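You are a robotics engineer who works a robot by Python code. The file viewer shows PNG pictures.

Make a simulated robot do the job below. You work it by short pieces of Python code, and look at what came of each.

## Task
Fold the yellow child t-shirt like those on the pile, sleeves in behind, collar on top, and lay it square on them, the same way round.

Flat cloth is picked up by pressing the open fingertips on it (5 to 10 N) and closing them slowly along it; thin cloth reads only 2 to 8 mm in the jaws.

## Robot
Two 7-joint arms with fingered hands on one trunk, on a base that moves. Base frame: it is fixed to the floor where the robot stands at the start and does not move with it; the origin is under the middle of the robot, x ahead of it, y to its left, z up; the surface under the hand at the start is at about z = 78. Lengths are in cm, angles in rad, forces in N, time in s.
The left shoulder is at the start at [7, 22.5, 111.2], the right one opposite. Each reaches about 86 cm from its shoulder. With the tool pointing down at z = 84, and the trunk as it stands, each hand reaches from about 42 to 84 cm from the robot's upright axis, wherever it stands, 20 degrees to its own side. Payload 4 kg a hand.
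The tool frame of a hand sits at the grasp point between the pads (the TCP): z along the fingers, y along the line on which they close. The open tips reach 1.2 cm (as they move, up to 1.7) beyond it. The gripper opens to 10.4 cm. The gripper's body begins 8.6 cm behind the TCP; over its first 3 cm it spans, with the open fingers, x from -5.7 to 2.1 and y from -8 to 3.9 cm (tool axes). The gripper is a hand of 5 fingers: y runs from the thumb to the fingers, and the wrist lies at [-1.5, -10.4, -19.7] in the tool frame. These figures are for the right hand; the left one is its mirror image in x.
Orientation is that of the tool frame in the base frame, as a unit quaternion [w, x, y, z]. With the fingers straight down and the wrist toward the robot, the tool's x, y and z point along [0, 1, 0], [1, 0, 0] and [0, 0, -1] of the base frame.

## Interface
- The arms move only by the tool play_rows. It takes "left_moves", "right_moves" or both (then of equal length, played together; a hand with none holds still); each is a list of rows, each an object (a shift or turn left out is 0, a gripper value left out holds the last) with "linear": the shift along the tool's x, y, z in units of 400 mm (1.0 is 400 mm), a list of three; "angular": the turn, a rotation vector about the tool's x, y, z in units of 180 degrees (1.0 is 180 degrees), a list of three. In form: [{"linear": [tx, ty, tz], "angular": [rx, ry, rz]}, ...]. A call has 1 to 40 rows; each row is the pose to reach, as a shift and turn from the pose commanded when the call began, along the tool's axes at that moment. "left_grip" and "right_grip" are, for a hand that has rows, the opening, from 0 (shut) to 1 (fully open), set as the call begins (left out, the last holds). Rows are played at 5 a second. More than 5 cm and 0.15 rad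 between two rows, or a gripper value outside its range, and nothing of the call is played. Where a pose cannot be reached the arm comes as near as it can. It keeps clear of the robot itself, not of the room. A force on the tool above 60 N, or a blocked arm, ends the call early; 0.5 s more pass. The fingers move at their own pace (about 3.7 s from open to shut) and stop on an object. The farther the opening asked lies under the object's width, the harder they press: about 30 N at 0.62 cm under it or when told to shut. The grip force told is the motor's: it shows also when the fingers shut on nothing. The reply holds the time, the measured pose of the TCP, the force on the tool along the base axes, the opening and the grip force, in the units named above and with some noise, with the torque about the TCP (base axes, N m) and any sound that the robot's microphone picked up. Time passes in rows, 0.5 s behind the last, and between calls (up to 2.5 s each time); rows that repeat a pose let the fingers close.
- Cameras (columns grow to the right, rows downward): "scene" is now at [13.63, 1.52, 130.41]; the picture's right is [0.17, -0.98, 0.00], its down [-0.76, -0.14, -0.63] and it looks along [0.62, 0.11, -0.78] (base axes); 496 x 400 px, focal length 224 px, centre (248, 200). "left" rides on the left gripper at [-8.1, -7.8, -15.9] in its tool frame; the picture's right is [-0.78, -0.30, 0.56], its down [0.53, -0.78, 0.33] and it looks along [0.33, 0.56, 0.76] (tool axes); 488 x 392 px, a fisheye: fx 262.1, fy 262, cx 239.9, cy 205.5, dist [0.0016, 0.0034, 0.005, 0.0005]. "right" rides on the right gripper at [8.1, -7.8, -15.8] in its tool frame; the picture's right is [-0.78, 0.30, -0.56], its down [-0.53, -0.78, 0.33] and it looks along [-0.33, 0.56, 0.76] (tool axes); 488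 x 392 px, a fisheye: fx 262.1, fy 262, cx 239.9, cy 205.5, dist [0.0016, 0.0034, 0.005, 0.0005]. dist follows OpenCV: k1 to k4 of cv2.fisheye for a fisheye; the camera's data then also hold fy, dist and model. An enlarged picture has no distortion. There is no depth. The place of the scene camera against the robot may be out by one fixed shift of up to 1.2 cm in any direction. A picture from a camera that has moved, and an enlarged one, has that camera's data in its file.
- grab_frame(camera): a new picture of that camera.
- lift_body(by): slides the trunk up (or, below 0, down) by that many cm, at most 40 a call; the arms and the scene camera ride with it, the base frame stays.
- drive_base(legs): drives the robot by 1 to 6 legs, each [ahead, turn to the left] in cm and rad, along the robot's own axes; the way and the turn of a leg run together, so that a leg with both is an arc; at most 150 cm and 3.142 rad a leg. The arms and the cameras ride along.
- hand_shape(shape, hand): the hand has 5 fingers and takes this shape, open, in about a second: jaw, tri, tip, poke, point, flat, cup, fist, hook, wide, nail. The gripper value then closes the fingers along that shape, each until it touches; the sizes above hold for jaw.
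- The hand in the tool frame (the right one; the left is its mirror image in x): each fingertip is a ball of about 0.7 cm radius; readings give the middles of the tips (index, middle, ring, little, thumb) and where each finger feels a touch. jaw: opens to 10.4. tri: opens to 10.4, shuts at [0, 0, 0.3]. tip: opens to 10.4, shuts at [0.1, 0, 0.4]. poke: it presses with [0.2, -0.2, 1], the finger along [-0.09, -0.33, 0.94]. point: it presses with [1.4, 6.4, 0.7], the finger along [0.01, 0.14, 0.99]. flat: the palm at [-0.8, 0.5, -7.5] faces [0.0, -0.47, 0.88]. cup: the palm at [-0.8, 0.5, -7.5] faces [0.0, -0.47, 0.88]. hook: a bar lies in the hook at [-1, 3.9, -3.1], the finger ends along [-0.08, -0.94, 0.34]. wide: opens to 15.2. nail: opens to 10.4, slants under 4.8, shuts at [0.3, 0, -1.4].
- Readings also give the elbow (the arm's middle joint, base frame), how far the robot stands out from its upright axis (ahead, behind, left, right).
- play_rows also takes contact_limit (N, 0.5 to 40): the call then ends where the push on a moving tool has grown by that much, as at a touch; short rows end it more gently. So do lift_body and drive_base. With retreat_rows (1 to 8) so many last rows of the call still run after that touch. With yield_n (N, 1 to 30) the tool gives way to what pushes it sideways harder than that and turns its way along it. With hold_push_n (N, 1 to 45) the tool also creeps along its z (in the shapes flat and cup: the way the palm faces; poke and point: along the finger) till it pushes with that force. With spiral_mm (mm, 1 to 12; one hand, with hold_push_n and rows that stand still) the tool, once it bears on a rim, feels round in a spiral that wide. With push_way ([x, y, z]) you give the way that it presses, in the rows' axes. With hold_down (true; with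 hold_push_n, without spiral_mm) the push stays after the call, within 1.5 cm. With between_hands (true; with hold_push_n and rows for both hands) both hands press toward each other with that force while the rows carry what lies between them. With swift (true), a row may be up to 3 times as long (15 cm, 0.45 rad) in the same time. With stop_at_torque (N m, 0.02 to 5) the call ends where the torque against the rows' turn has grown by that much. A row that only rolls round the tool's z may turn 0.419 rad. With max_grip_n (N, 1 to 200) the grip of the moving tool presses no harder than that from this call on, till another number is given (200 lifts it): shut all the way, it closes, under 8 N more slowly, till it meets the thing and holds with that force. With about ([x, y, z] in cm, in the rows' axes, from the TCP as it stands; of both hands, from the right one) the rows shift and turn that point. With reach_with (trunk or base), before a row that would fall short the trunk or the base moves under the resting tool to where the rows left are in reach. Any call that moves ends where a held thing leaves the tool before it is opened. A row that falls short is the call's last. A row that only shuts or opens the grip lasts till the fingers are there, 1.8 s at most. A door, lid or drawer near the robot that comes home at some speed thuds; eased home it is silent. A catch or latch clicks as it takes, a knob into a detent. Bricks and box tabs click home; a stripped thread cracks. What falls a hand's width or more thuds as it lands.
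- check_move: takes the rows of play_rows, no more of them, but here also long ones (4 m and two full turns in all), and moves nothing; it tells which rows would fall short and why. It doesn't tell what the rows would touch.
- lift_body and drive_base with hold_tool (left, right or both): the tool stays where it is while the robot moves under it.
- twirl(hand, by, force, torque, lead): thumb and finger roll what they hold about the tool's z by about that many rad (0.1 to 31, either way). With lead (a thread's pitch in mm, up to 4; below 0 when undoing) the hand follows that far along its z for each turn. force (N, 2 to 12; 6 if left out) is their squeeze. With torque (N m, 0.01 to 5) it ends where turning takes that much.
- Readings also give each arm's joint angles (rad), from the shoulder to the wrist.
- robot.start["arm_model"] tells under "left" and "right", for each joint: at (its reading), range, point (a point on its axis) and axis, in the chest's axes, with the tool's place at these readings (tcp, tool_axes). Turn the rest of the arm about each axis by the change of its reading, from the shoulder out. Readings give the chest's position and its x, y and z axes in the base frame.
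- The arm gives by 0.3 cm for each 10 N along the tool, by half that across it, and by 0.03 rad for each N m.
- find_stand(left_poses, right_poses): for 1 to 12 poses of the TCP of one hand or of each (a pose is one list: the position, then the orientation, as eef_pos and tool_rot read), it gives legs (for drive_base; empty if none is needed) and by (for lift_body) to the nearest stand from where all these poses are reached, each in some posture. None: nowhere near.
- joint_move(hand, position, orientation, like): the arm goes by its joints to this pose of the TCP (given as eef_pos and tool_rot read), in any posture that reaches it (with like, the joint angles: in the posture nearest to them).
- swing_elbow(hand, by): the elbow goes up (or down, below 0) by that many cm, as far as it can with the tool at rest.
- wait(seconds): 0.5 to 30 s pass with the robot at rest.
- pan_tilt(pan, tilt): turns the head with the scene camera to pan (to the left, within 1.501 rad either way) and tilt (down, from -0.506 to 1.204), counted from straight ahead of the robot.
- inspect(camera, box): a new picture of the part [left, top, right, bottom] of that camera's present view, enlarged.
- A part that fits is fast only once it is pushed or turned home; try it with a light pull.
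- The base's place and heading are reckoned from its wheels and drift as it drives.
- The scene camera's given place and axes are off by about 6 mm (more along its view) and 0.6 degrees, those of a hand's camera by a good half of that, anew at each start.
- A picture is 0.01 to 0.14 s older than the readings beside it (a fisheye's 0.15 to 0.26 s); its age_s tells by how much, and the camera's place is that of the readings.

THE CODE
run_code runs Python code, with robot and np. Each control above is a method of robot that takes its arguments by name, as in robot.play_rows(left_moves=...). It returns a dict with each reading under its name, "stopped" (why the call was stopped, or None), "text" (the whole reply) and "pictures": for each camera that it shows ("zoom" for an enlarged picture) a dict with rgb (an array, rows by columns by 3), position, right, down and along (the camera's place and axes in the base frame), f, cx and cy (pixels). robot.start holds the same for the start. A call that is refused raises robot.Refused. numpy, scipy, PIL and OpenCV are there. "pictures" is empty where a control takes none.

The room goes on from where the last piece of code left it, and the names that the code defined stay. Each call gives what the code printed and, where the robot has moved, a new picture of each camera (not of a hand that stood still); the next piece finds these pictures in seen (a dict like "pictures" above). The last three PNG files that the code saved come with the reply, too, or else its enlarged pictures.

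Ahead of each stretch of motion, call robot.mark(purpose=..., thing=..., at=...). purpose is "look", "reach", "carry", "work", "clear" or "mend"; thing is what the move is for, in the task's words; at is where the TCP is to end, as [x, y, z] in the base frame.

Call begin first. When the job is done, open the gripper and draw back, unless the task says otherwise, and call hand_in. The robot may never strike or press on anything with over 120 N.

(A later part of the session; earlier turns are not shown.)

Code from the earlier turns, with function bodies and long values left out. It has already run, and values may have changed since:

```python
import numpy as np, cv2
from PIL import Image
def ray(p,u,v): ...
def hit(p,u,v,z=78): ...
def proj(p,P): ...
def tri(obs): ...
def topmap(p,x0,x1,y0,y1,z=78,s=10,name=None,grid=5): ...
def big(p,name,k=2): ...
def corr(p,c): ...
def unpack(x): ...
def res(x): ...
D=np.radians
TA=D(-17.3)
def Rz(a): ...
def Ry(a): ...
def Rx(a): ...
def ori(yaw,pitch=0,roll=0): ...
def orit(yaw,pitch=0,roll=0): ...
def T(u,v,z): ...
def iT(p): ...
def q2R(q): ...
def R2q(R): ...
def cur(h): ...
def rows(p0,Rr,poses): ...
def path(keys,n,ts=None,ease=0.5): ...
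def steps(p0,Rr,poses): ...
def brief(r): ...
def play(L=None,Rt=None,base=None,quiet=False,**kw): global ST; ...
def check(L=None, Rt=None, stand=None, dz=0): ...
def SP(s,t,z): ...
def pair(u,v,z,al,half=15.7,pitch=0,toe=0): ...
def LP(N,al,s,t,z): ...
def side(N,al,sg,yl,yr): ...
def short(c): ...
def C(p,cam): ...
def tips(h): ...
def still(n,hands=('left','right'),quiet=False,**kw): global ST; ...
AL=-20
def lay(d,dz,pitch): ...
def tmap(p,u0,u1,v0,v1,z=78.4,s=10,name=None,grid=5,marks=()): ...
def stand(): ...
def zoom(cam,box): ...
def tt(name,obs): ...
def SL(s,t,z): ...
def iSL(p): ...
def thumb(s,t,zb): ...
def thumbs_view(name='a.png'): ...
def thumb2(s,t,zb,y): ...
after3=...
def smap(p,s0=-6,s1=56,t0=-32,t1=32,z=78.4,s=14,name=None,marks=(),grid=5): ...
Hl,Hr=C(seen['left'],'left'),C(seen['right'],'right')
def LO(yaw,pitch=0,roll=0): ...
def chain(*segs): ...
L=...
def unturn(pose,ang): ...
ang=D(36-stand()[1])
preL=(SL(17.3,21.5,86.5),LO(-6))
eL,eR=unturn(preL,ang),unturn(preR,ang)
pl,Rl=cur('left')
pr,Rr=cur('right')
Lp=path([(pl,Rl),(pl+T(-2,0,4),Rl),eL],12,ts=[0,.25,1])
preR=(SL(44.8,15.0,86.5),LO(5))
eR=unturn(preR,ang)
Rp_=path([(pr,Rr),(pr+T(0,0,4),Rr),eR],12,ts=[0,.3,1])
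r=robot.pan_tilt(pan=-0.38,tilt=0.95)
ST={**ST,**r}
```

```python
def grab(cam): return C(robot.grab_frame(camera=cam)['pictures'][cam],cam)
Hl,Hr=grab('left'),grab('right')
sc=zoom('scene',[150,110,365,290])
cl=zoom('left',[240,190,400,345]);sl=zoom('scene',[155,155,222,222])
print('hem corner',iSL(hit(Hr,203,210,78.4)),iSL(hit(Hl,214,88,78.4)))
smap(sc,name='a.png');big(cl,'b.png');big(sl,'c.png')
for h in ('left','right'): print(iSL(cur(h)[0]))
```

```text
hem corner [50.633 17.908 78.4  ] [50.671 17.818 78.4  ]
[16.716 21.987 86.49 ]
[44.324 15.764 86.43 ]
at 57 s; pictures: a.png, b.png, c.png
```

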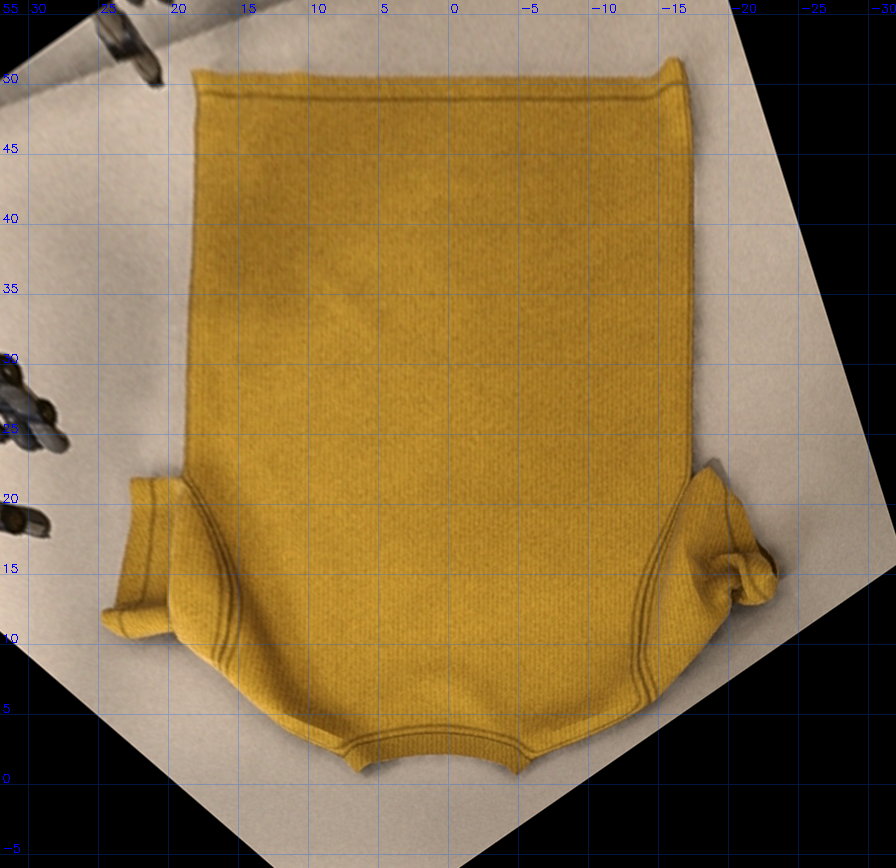

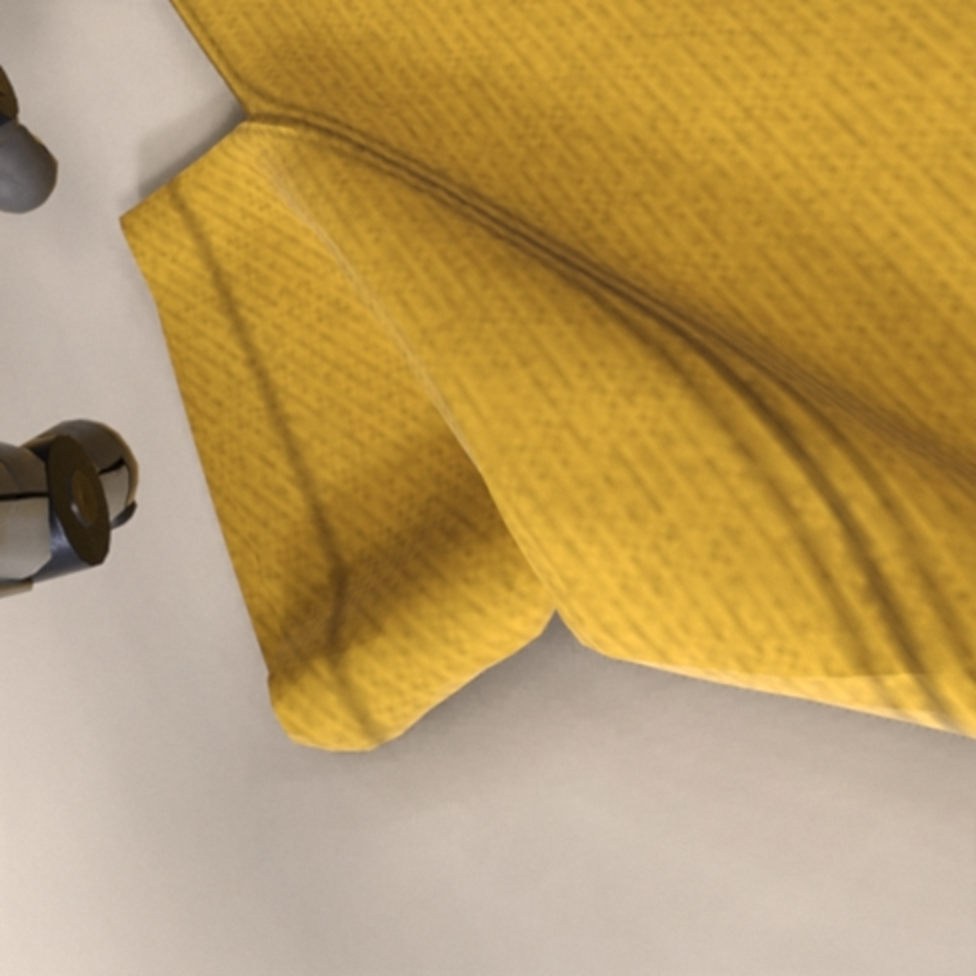

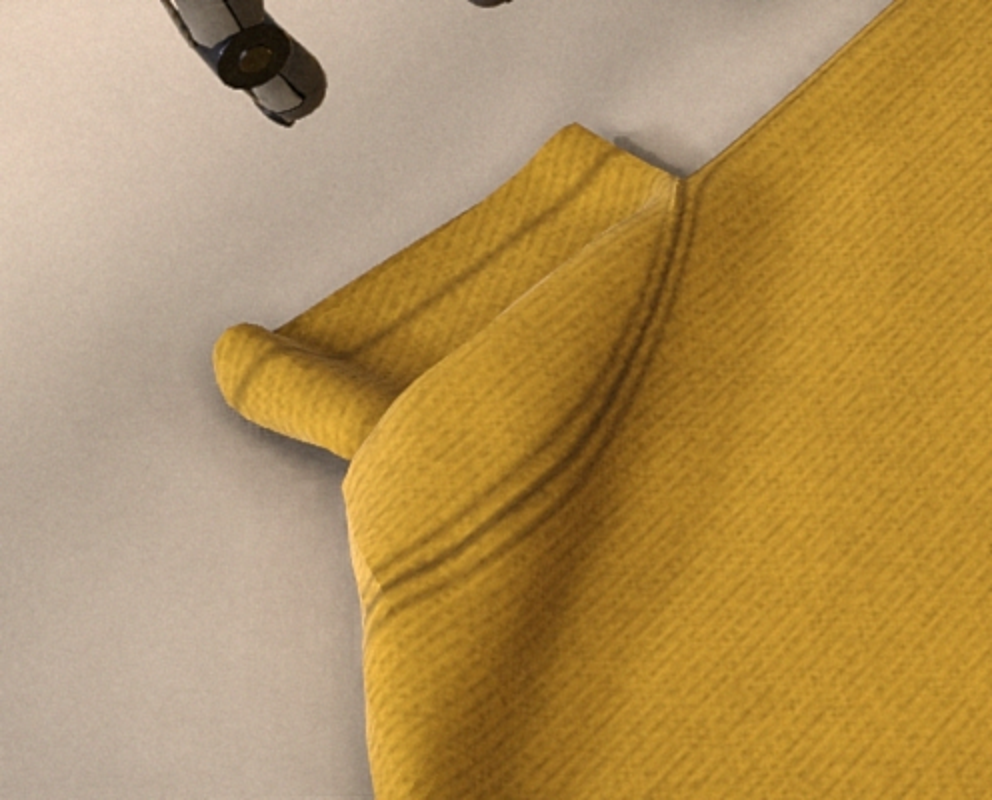

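```python
def ts(name,obs):
    X,e=tri(obs);print(name,iSL(X),np.round(e,2));return X
ts('cuff bottom',[(cl,120/2,218/2),(sl,575/2,123/2)])
ts('pit',[(cl,247/2,120/2),(sl,683/2,180/2)])
ts('valley',[(cl,345/2,575/2),(sl,350/2,357/2)])
ts('seam top',[(cl,905/2,678/2),(sl,378/2,585/2)])
for uv in [(165,330),(215,500),(250,620),(400,350),(480,465)]: print(uv,iSL(hit(cl,uv[0]/2,uv[1]/2,78.4)),iSL(hit(cl,uv[0]/2,uv[1]/2,81)))
print(iSL(hit(Hr,165,255,78.4)),iSL(hit(Hr,140,300,78.4)))
```

```text
cuff bottom [21.398 21.967 78.996] [0.09 0.09]
pit [21.401 18.368 79.134] [0.09 0.09]
valley [12.79  21.43  78.783] [0.15 0.15]
seam top [ 7.781 14.801 80.906] [0.1 0.1]
(165, 330) [18.761 22.461 78.4  ] [17.621 21.613 81.   ]
(215, 500) [15.158 23.219 78.4  ] [14.407 22.29  81.   ]
(250, 620) [12.905 23.699 78.4  ] [12.396 22.718 81.   ]
(400, 350) [15.66  18.448 78.4  ] [14.854 18.033 81.   ]
(480, 465) [13.15 18.38 78.4 ] [12.614 17.972 81.   ]
[43.972 18.854 78.4  ] [38.98  18.725 78.4  ]
at 57 s; pictures: none, as the robot has not moved
```

```python
def descend(targets,zc=79.35,n=6,via=None,**kw):
    # targets: {hand:(pos,R)} ; fast to 1.1 cm above contact, then guarded
    P={}
    for h,(p,R) in targets.items():
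        z=zc[h] if isinstance(zc,dict) else zc
        c=cur(h);top_=(np.r_[p[:2],z+1.1],R);mid=(np.r_[p[:2],min(c[0][2],z+3.5)],R)
        P[h]=path([c,mid,top_],n,ts=[0,.6,1],ease=.3)
    c=short(check(P.get('left'),P.get('right')))
    if 'every row' not in c: print(c);return None
    play(P.get('left'),P.get('right'),quiet=True,**kw)
    Q={h:[(P[h][-1][0]-[0,0,d],P[h][-1][1]) for d in (.4,.7,.95,1.2,1.45,1.7)] for h in P}
    r=play(Q.get('left'),Q.get('right'),base={h:P[h][-1] for h in P},quiet=True,contact_limit=5)
    print(r['stopped'],{h:(iSL(cur(h)[0]),ST[h+'_ft_force']) for h in P});return r
def pinch(shift,force=7,n=9,nclose=6):
    global ST
    hands=tuple(shift)
    still(4,hands=hands,quiet=True,hold_push_n=force)
    print({h:(iSL(cur(h)[0]),ST[h+'_ft_force']) for h in hands})
    a={}
    for h in hands:
        a[h+'_moves']=[{'linear':[0,shift[h]*min(1,(i+1)/nclose)/40,0],'angular':[0,0,0]} for i in range(n)];a[h+'_grip']=0
    r=robot.play_rows(**a,hold_push_n=force);ST={**ST,**r};brief(r);return r
tL=(SL(17.3,21.15,79.3),LO(-10));tR=(SL(47.2,16.7,79.3),LO(0))
robot.mark(purpose='reach',thing='left sleeve and left hem corner of the yellow t-shirt',at=tR[0].tolist())
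r=descend({'left':tL,'right':tR})
if r is not None:
    robot.mark(purpose='work',thing='pinch the left side of the yellow t-shirt',at=tR[0].tolist())
    r=pinch({'left':0.7,'right':-1.5},n=8)
    thumbs_view('a.png')
```

```text
stopped in row 6 (right hand): the force on the tool changed by as much as was asked; the commanded pose now lies on the row's line, as far along as the tool got {'left': (array([17.323, 21.091, 79.35 ]), [0.9, -0.4, 2.8]), 'right': (array([47.237, 16.675, 79.45 ]), [0.5, 1.7, 1.6])}
{'left': (array([17.309, 21.093, 79.29 ]), [1.1, -0.1, 7.5]), 'right': (array([47.225, 16.691, 79.39 ]), [0.0, 1.8, 7.2])}
stopped: None
left pos [81.05, 14.59, 79.34] table [73.045 38.032 79.34 ] F [-1.7, 2.1, 5.8] w 0.0 gf 29.2 elbow [48.2, 38.8, 99.5]
right pos [100.57, -5.64, 79.48] table [97.697 24.522 79.48 ] F [-0.8, 0.3, 6.9] w 0.0 gf 29.8 elbow [70.2, -21.1, 108.6]
base [23.06, -2.28, 0.333] chest [23.16, -2.09, 111.23]
  | left_mean force: [-1.14, 1.21, 6.38]
  | left_fingertips: [[-0.74, 0.57, 0.52], [0.97, 0.46, 0.38], [2.65, 0.01, 0.05], [4.2, 0.13, -1.23], [0.12, -0.7, 0.39]]
  | right_mean force: [0.24, 0.38, 7.05]
  | right_fingertips: [[0.67, 0.53, 0.43], [-1.11, 0.53, 0.51], [-2.64, -0.07, -0.07], [-4.3, 0.23, -1.16], [0.01, -1.0, 0.42]]
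  | left joints allow a turn about the tool's z of: [0.873, -2.443]
  | right joints allow a turn about the tool's z of: [0.524, -1.92]
at 64 s; pictures: scene, right, left, a.png
```

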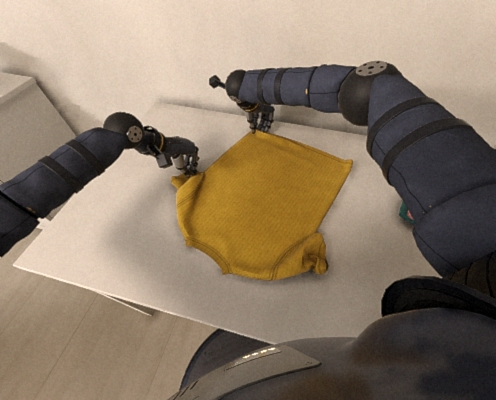

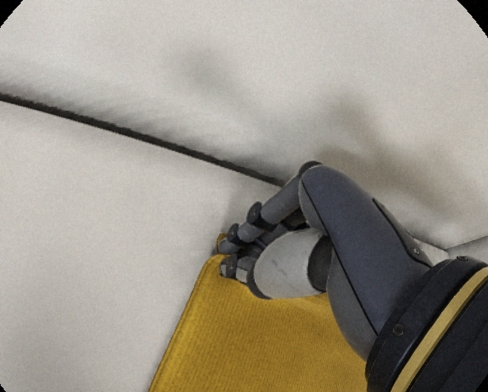

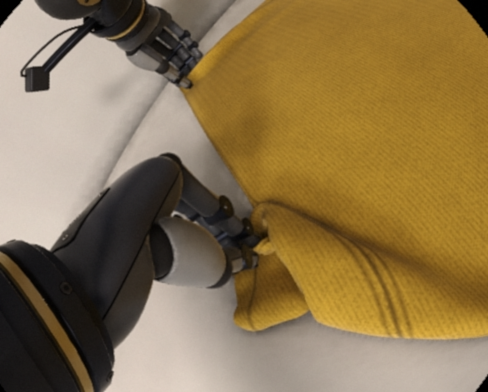

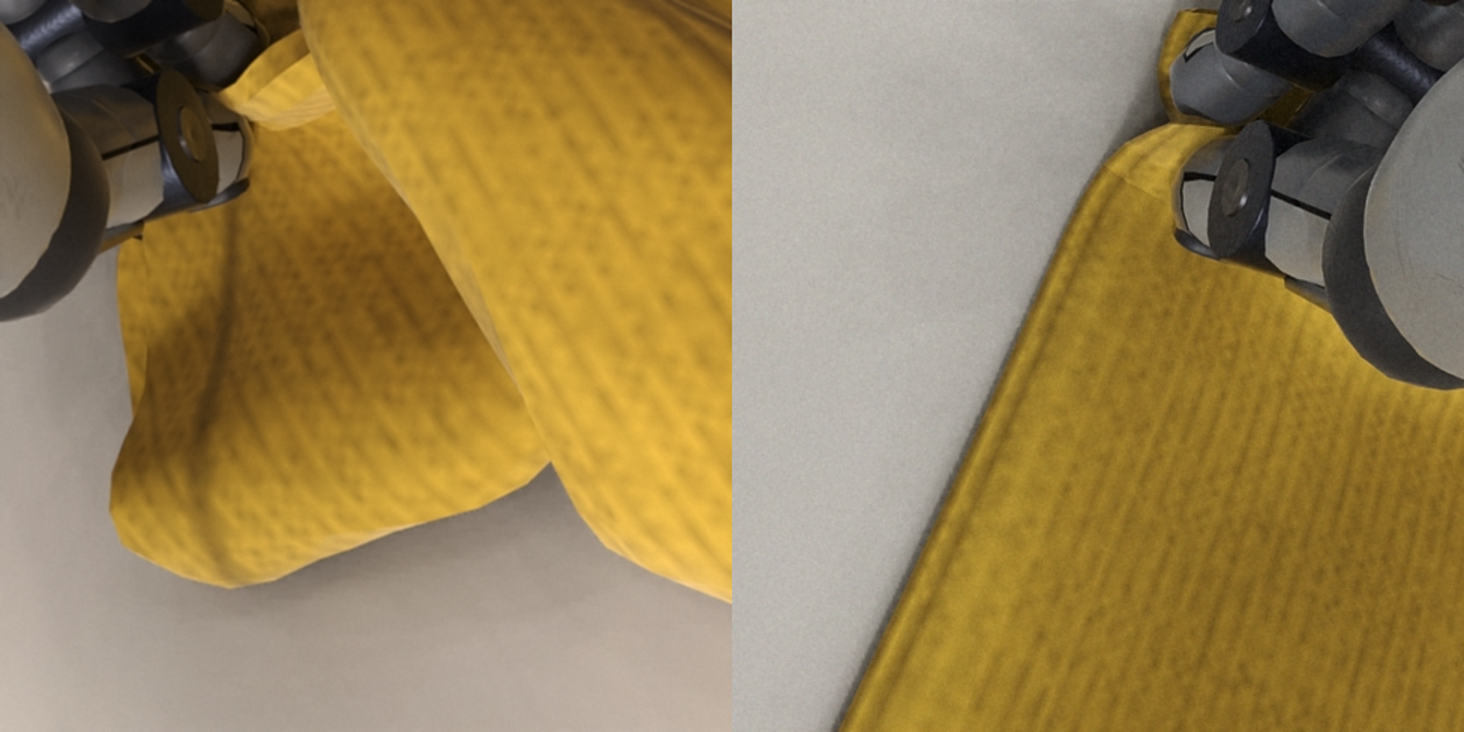

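```python
pl,Rl=cur('left');pr,Rr=cur('right');print(iSL(pl),iSL(pr))
kL=[(pl,Rl),(SL(17.6,22.0,83.2),LO(-20,0,-5)),(SL(17.6,18.5,88),LO(-15,0,3)),(SL(17.8,11,90.3),LO(0,0,15)),(SL(17.9,4.2,87.3),LO(12,0,27)),(SL(18,-0.3,81.3),LO(18,0,33))]
kR=[(pr,Rr),(SL(45.9,16.3,81),LO(0,0,0)),(SL(46,14.5,83),LO(0,0,8)),(SL(46,11.3,84),LO(0,0,22)),(SL(46,8.8,83.3),LO(0,0,36)),(SL(46,7.2,82),LO(0,0,45))]
tsx=[0,.14,.32,.53,.76,1]
L=path(kL,20,ts=tsx);Rt=path(kR,20,ts=tsx)
c=check(L,Rt);print(c['text'],steps(pl,Rl,L),steps(pr,Rr,Rt))
robot.mark(purpose='work',thing='fold the left side and sleeve of the yellow t-shirt in',at=kL[-1][0].tolist())
if 'every row' in c['text']:
    r=play(L,Rt)
    sc=zoom('scene',[150,110,365,290]);big(sc,'b.png');smap(sc,name='a.png',z=78.8)
```

```text
[17.966 20.94  79.34 ] [45.753 16.676 79.48 ]
every row is in reach
left fingertips at the last pose, as now bent (base frame): [[68.5, -2.7, 80.2], [69.0, -1.4, 81.2], [69.0, -0.1, 82.4], [69.3, 0.4, 84.3], [67.7, -1.8, 80.7]]
right fingertips at the last pose, as now bent (base frame): [[96.0, -12.9, 81.7], [95.1, -13.9, 80.4], [93.8, -14.8, 79.6], [92.8, -16.5, 79.4], [94.5, -12.5, 81.3]] (np.float64(2.485998288239258), 0.09947097258091907) (np.float64(1.0722048578673264), 0.07257660806209752)
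stopped: None
left pos [68.22, -2.24, 81.0] table [65.8   18.148 81.   ] F [2.7, -0.3, 4.3] w 0.0 gf 30.2 elbow [52.9, 23.3, 98.2]
right pos [95.01, -13.25, 81.56] table [94.652 15.603 81.56 ] F [0.2, 0.3, -0.5] w 0.0 gf 30.2 elbow [62.1, -42.5, 107.3]
base [23.06, -2.28, 0.333] chest [23.33, -2.09, 111.26]
  | left_fingertips: [[-0.74, 0.57, 0.52], [1.03, 0.55, 0.45], [2.65, 0.01, 0.05], [4.2, 0.13, -1.23], [0.06, -0.48, 0.29]]
  | right_fingertips: [[0.63, 0.73, 0.48], [-1.24, 0.06, 0.23], [-2.64, -0.07, -0.07], [-4.3, 0.23, -1.16], [0.09, -0.6, 0.44]]
  | left joints allow a turn about the tool's z of: [1.92, -0.524]
  | right joints allow a turn about the tool's z of: [2.443, -1.047]
at 69 s; pictures: scene, right, left, b.png, a.png
```

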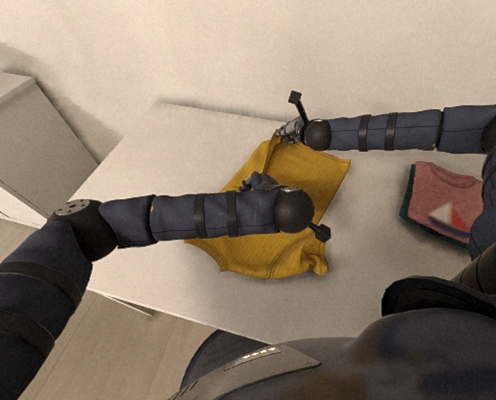

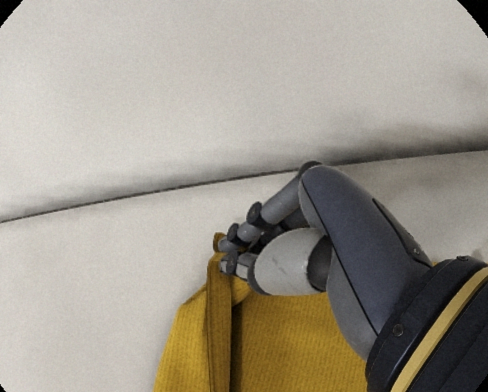

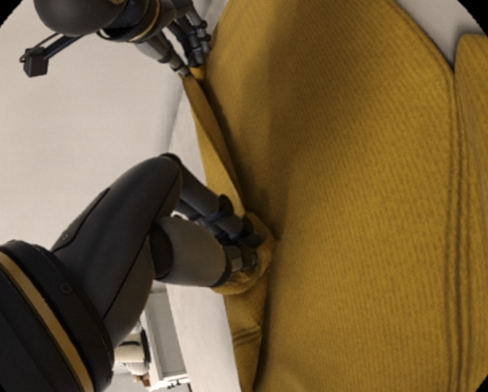

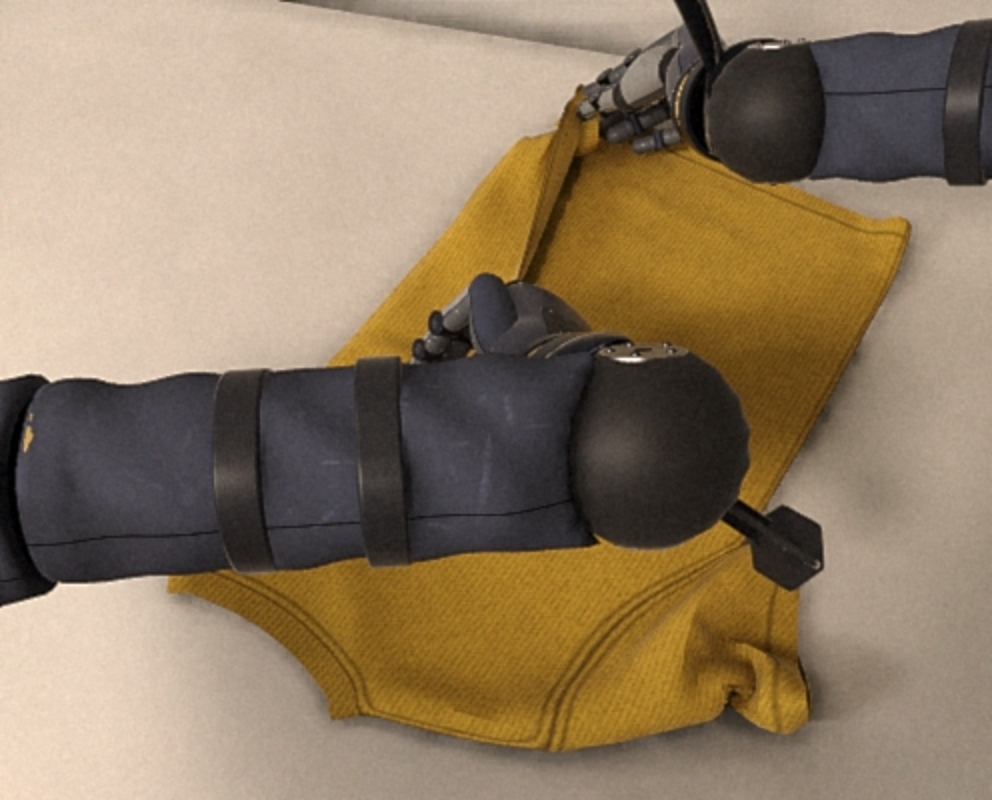

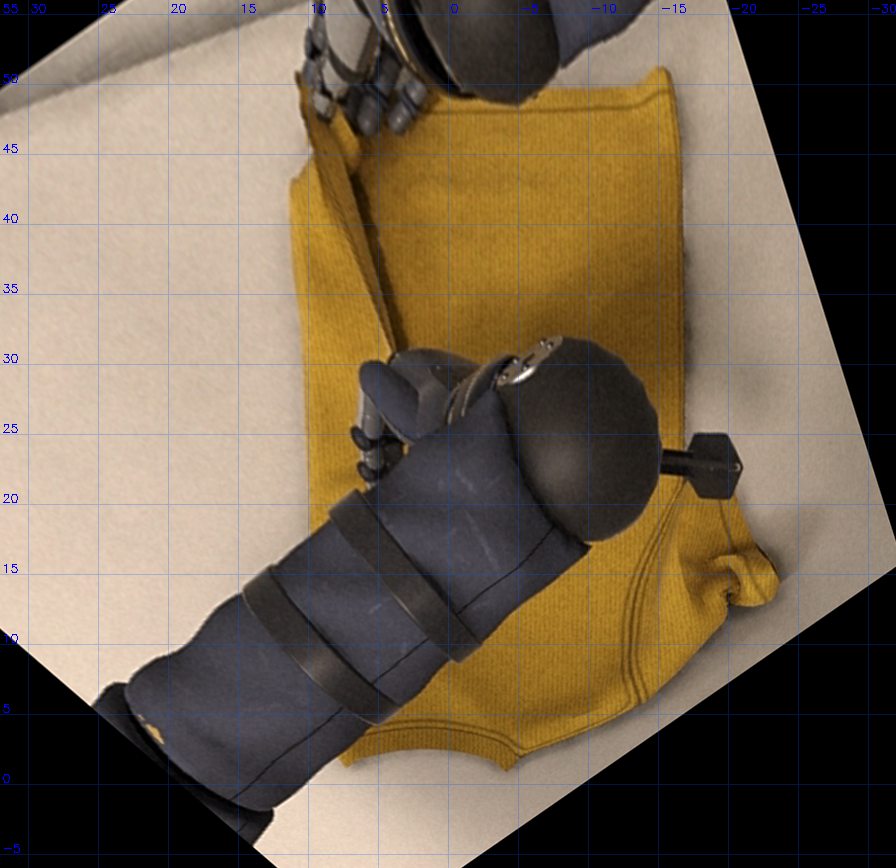

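```python
e1=zoom('scene',[250,115,317,175]);e2=zoom('right',[150,220,290,360]);e3=zoom('left',[170,190,330,392])
big(e1,'a.png');big(e2,'b.png');big(e3,'c.png')
print(ts('notch',[(e1,0,0),(e2,0,0)]) is None)
```

```text
notch [48.853 21.165 79.635] [1.62 1.62]
False
at 69 s; pictures: a.png, b.png, c.png
```

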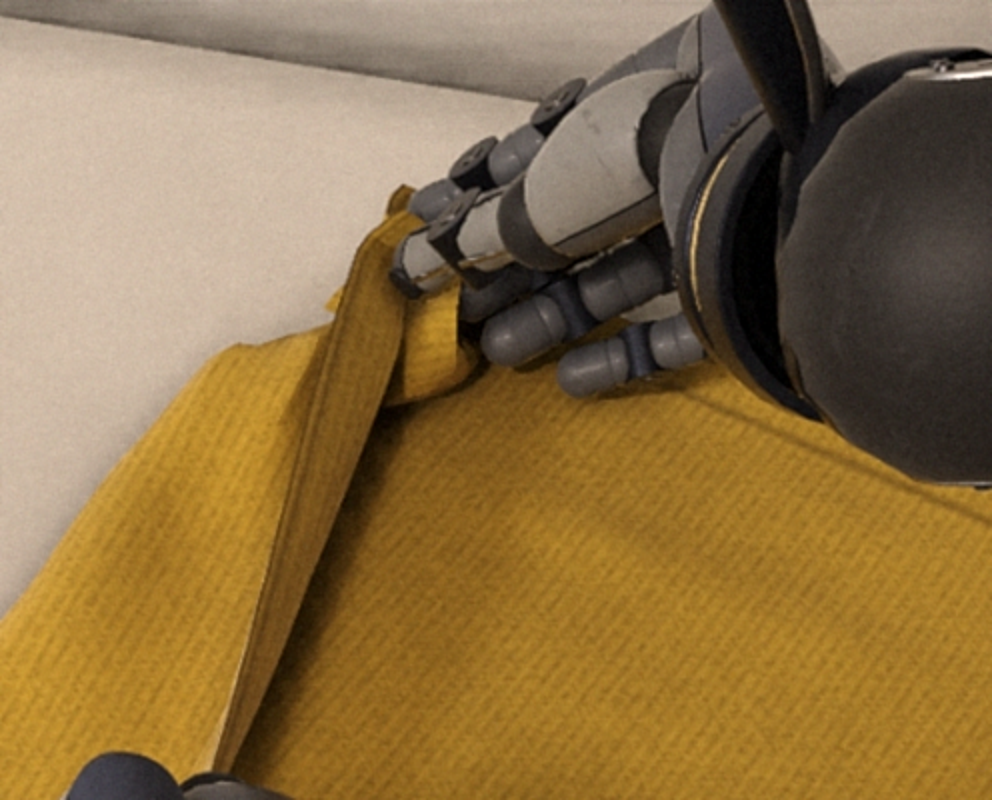

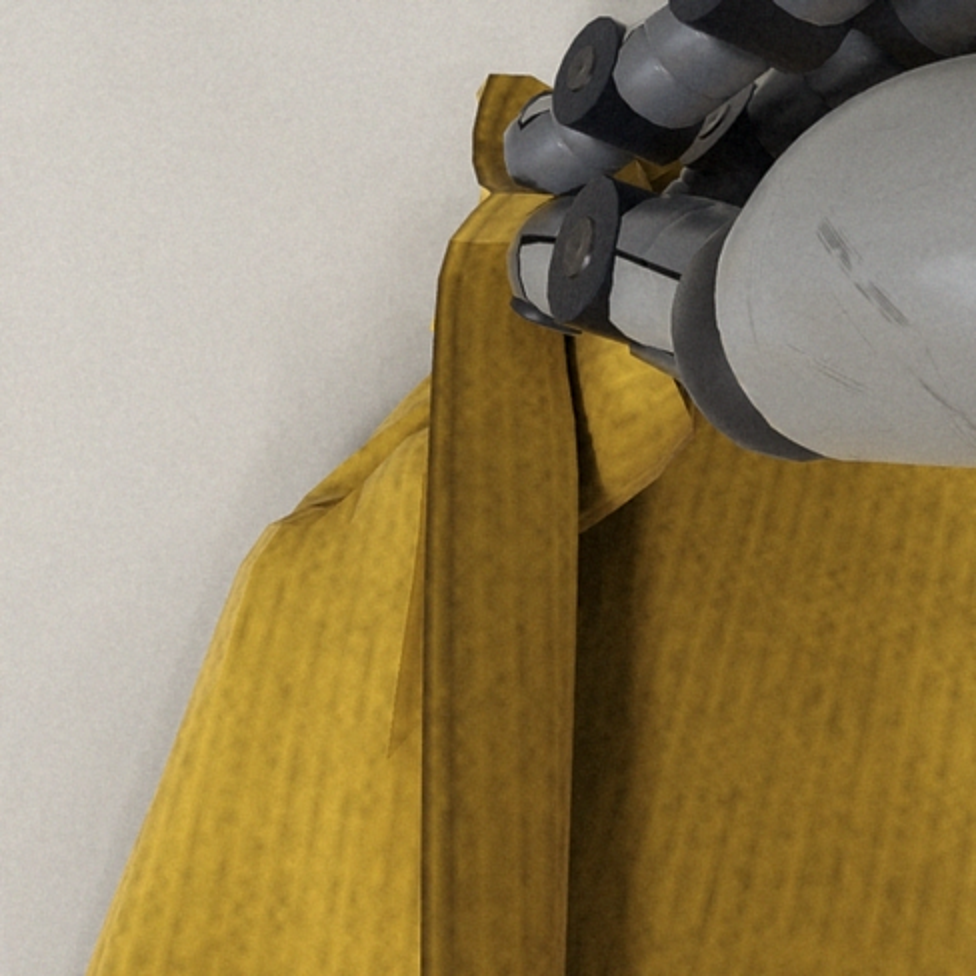

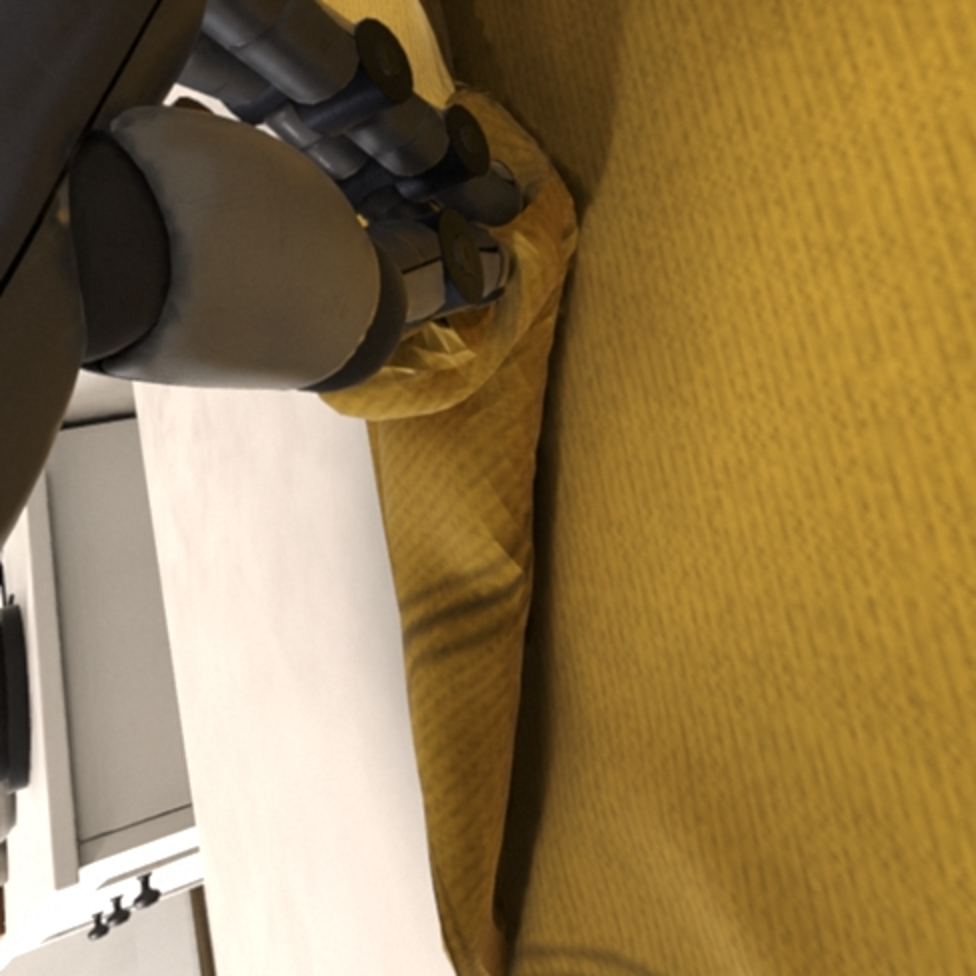

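```python
pl,Rl=cur('left');pr,Rr=cur('right');print(iSL(pl),iSL(pr))
kL=[(pl,Rl),(SL(17.8,2.6,84),LO(16,0,33)),(SL(17.5,3.2,83.5),LO(16,0,36)),(SL(17.5,2.0,81.6),LO(16,0,40))]
kR=[(pr,Rr),(SL(46.5,6.6,82.1),LO(0,0,50))]
L=path(kL,8,ts=[0,.45,.6,1]);Rt=path(kR,8)
c=check(L,Rt);print(short(c))
robot.mark(purpose='work',thing='fold the left side and sleeve of the yellow t-shirt in',at=kL[-1][0].tolist())
if 'every row' in c['text']:
    r=play(L,Rt)
    sc=zoom('scene',[150,110,365,290]);smap(sc,name='a.png',z=79.2)
```

```text
[17.959 -0.223 81.   ] [45.942  7.253 81.56 ]
every row is in reach
stopped: None
left pos [69.2, -0.29, 81.59] table [66.156 20.301 81.59 ] F [1.3, -0.3, 4.1] w 0.0 gf 30.1 elbow [52.4, 23.7, 97.2]
right pos [95.05, -14.14, 82.07] table [94.955 14.765 82.07 ] F [-0.8, 0.0, -0.5] w 0.0 gf 30.5 elbow [60.99, -43.7, 106.8]
base [23.06, -2.28, 0.333] chest [23.33, -2.1, 111.26]
  | left_fingertips: [[-0.74, 0.57, 0.52], [1.03, 0.55, 0.45], [2.65, 0.01, 0.05], [4.2, 0.13, -1.23], [0.06, -0.48, 0.29]]
  | right_fingertips: [[0.63, 0.73, 0.48], [-1.24, 0.06, 0.23], [-2.64, -0.07, -0.07], [-4.3, 0.23, -1.16], [0.09, -0.6, 0.44]]
  | left joints allow a turn about the tool's z of: [1.92, -0.349]
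  | right joints allow a turn about the tool's z of: [2.618, -0.873]
at 71 s; pictures: scene, right, left, a.png
```

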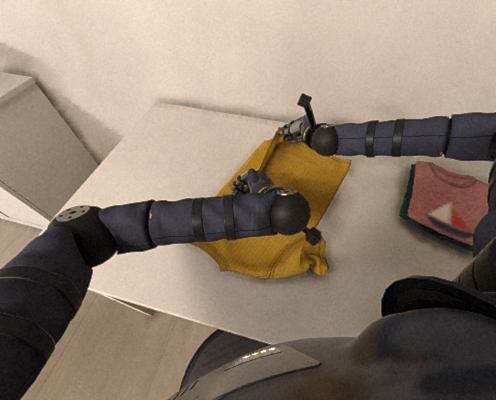

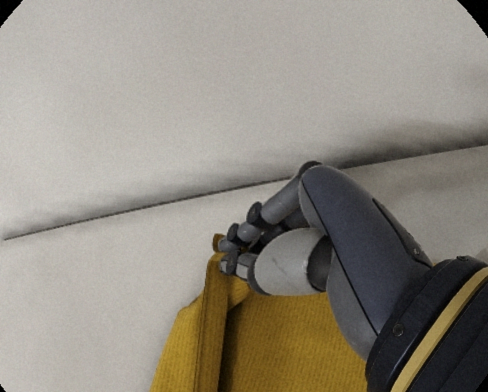

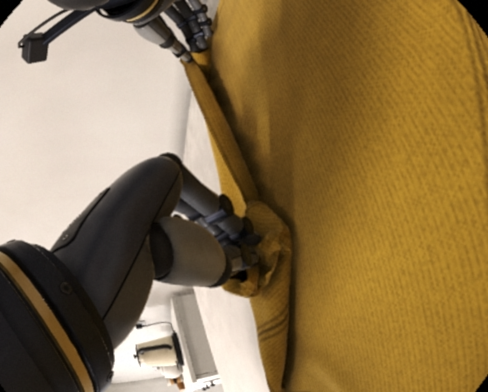

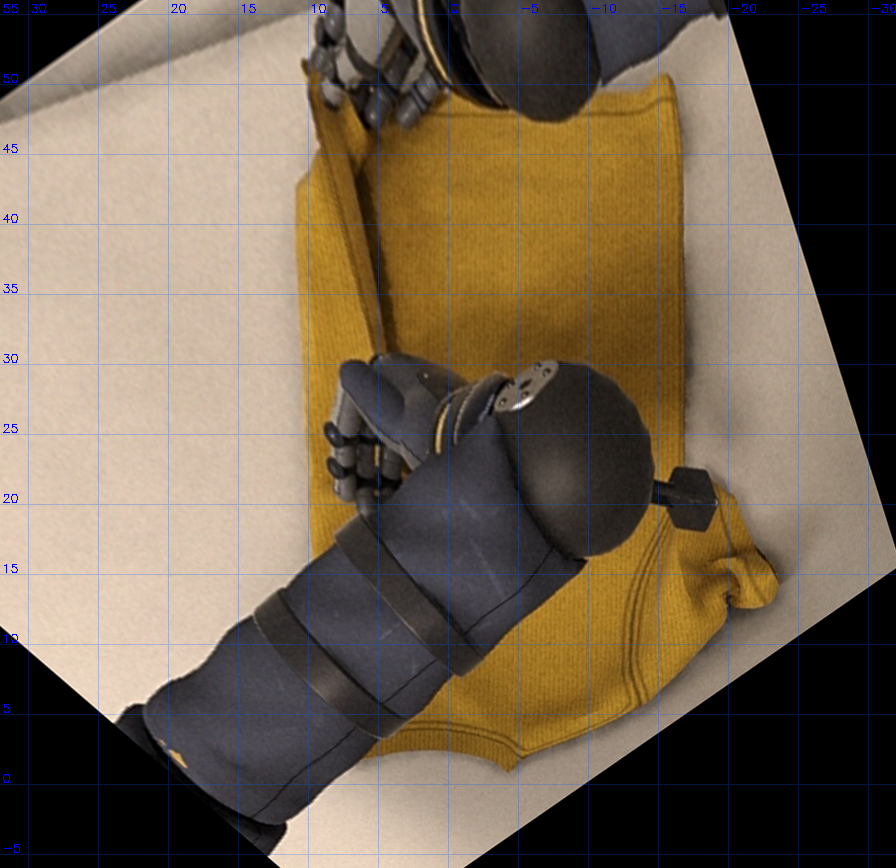

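```python
pl,Rl=cur('left')
kL=[(pl,Rl),(SL(17.5,5.5,86.5),LO(12,0,33)),(SL(17.5,11,88.3),LO(5,0,25)),(SL(17.5,6.8,86),LO(12,0,36)),(SL(17.5,2.7,82),LO(16,0,45))]
L=path(kL,16,ts=[0,.25,.5,.72,1],ease=.3)
c=check(L,None);print(c['text'])
robot.mark(purpose='mend',thing='left fold of the yellow t-shirt',at=kL[-1][0].tolist())
if 'every row' in c['text']:
    r=play(L,None)
    sc=zoom('scene',[150,110,365,290]);smap(sc,name='a.png',z=79.2)
```

```text
every row is in reach
left fingertips at the last pose, as now bent (base frame): [[70.0, 0.1, 81.1], [70.5, 1.2, 82.3], [70.3, 2.2, 83.9], [70.5, 2.4, 85.8], [69.3, 0.9, 81.8]]
stopped: None
left pos [69.66, 0.45, 82.0] table [66.375 21.145 82.   ] F [0.7, 1.5, 3.9] w 0.0 gf 29.6 elbow [52.4, 23.2, 97.0]
right pos [95.07, -14.11, 82.08] table [94.965 14.8   82.08 ] F [-0.8, 0.4, -0.7] w 0.0 gf 30.1 elbow [60.99, -43.7, 106.8]
base [23.06, -2.28, 0.333] chest [23.33, -2.07, 111.29]
  | left_fingertips: [[-0.74, 0.57, 0.52], [1.03, 0.55, 0.45], [2.65, 0.01, 0.05], [4.2, 0.13, -1.23], [0.06, -0.48, 0.29]]
  | right_fingertips: [[0.63, 0.73, 0.48], [-1.24, 0.06, 0.23], [-2.64, -0.07, -0.07], [-4.3, 0.23, -1.16], [0.09, -0.6, 0.44]]
  | left joints allow a turn about the tool's z of: [1.745, -0.349]
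at 75 s; pictures: scene, left, a.png
```

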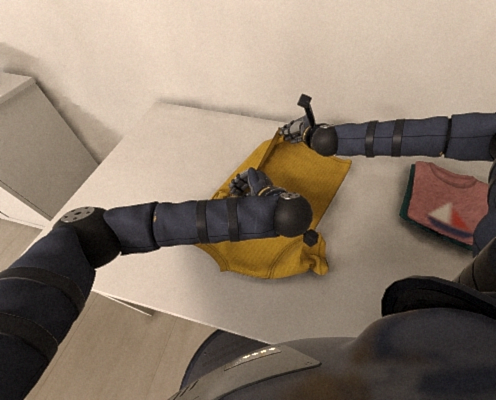

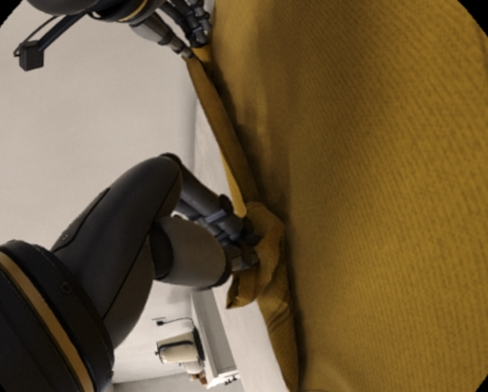

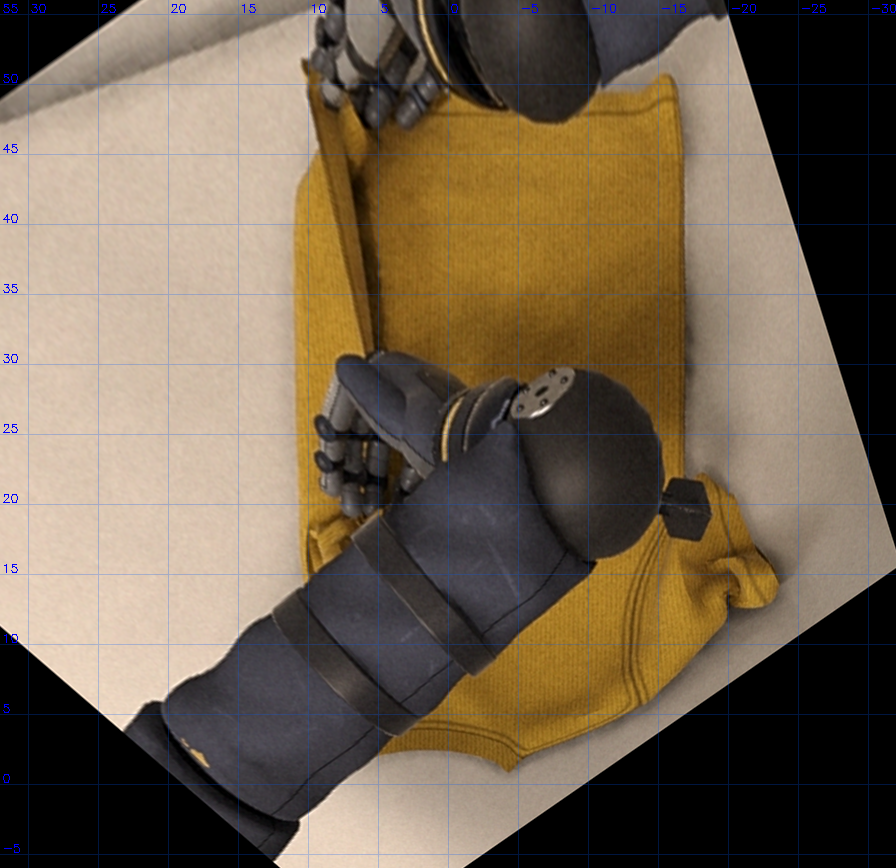

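```python
pl,Rl=cur('left');pr,Rr=cur('right')
eL=(SL(16,3,95),LO(-10));eR=(SL(47,-6,90),LO(0))
robot.mark(purpose='clear',thing='left flap of the yellow t-shirt',at=eL[0].tolist())
L=[(pl,Rl),(pl,Rl)]+path([(pl,Rl),(SL(17.5,0.8,82.3),Rl),(SL(17.3,-2,85),LO(12,0,38)),eL],14,ts=[0,.25,.5,1],ease=.3)
Rt=[(pr,Rr),(pr,Rr)]+path([(pr,Rr),(SL(47.3,5.2,82.4),Rr),(SL(47.5,2,85),LO(0,0,42)),eR],14,ts=[0,.25,.5,1],ease=.3)
c=short(check(L,Rt));print(c,steps(pl,Rl,L),steps(pr,Rr,Rt))
if 'every row' in c:
    r=play(L,Rt,left_grip=0.4,right_grip=0.32)
    sc=zoom('scene',[150,110,365,290]);big(sc,'b.png');smap(sc,name='a.png',z=79.0)
```

```text
every row is in reach (np.float64(1.8970223593158506), 0.12498153259907373) (np.float64(1.5505948059288563), 0.12010714770867115)
stopped: None
left pos [68.57, 1.49, 95.05] table [65.025 21.814 95.05 ] F [0.4, 1.2, -0.4] w 4.08 gf 0.1 elbow [50.7, 34.8, 100.1]
right pos [87.82, -24.46, 90.04] table [91.121  2.762 90.04 ] F [0.3, 0.8, -0.8] w 3.48 gf 0.1 elbow [60.6, -44.3, 113.8]
base [23.06, -2.28, 0.333] chest [23.34, -2.09, 111.23]
  | left_fingertips: [[-0.62, 2.77, 0.41], [1.17, 2.79, 0.4], [2.8, 2.76, -0.08], [4.2, 3.11, -1.19], [-0.01, -2.89, 0.29]]
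  | right_fingertips: [[0.6, 2.43, 0.38], [-1.09, 2.33, 0.45], [-2.87, 2.36, -0.03], [-4.26, 2.66, -1.2], [0.01, -2.47, 0.27]]
  | left joints allow a turn about the tool's z of: [2.443, -2.443]
  | right joints allow a turn about the tool's z of: [1.745, -4.014]
at 79 s; pictures: scene, right, left, b.png, a.png
```

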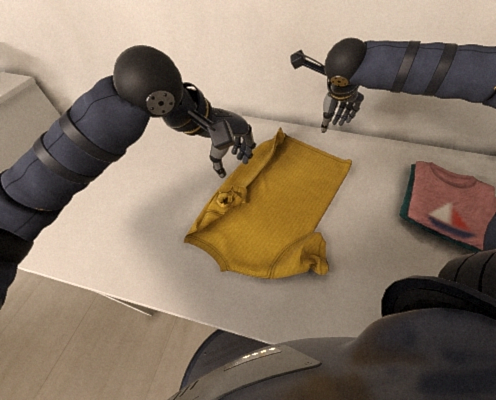

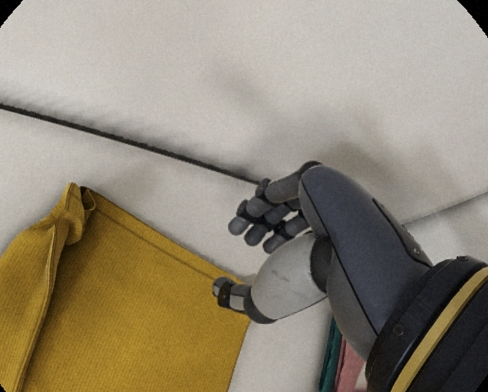

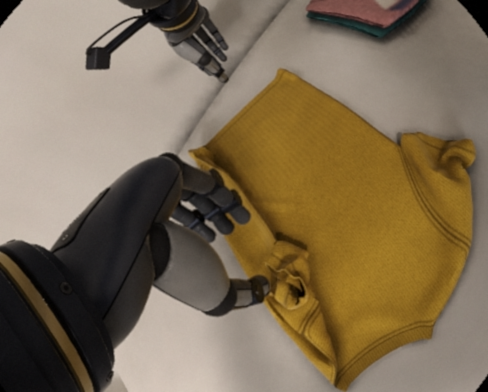

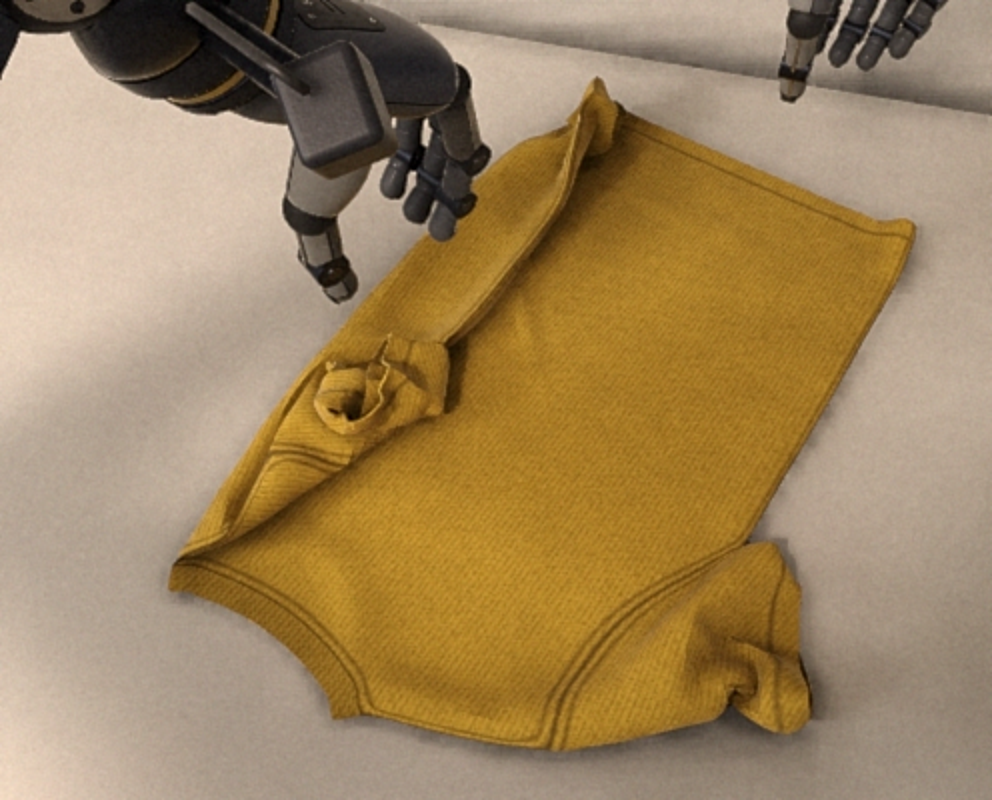

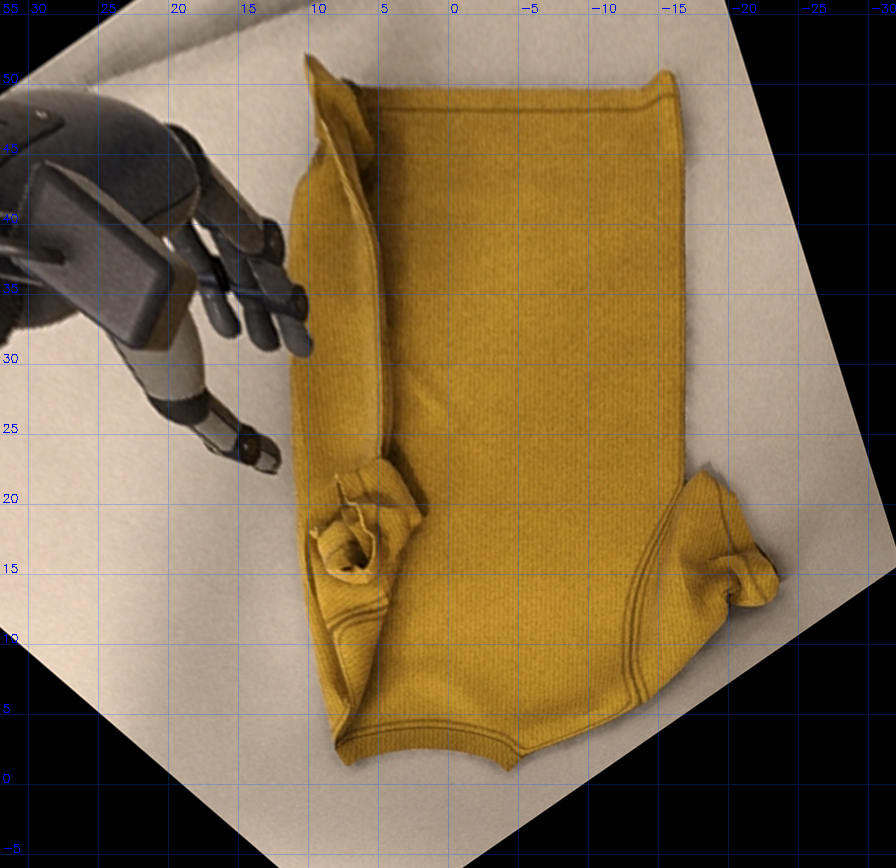

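```python
q1=zoom('left',[250,225,350,330]);q2=zoom('scene',[195,172,262,232]);q3=zoom('left',[390,120,488,200]);q4=zoom('scene',[275,222,342,285])
big(q1,'a.png');big(q2,'b.png')
Image.fromarray(np.hstack([q3['rgb'][44:444],q4['rgb']])).resize((1968,800),Image.BICUBIC).save('c.png')
```

```text
at 79 s; pictures: a.png, b.png, c.png
```

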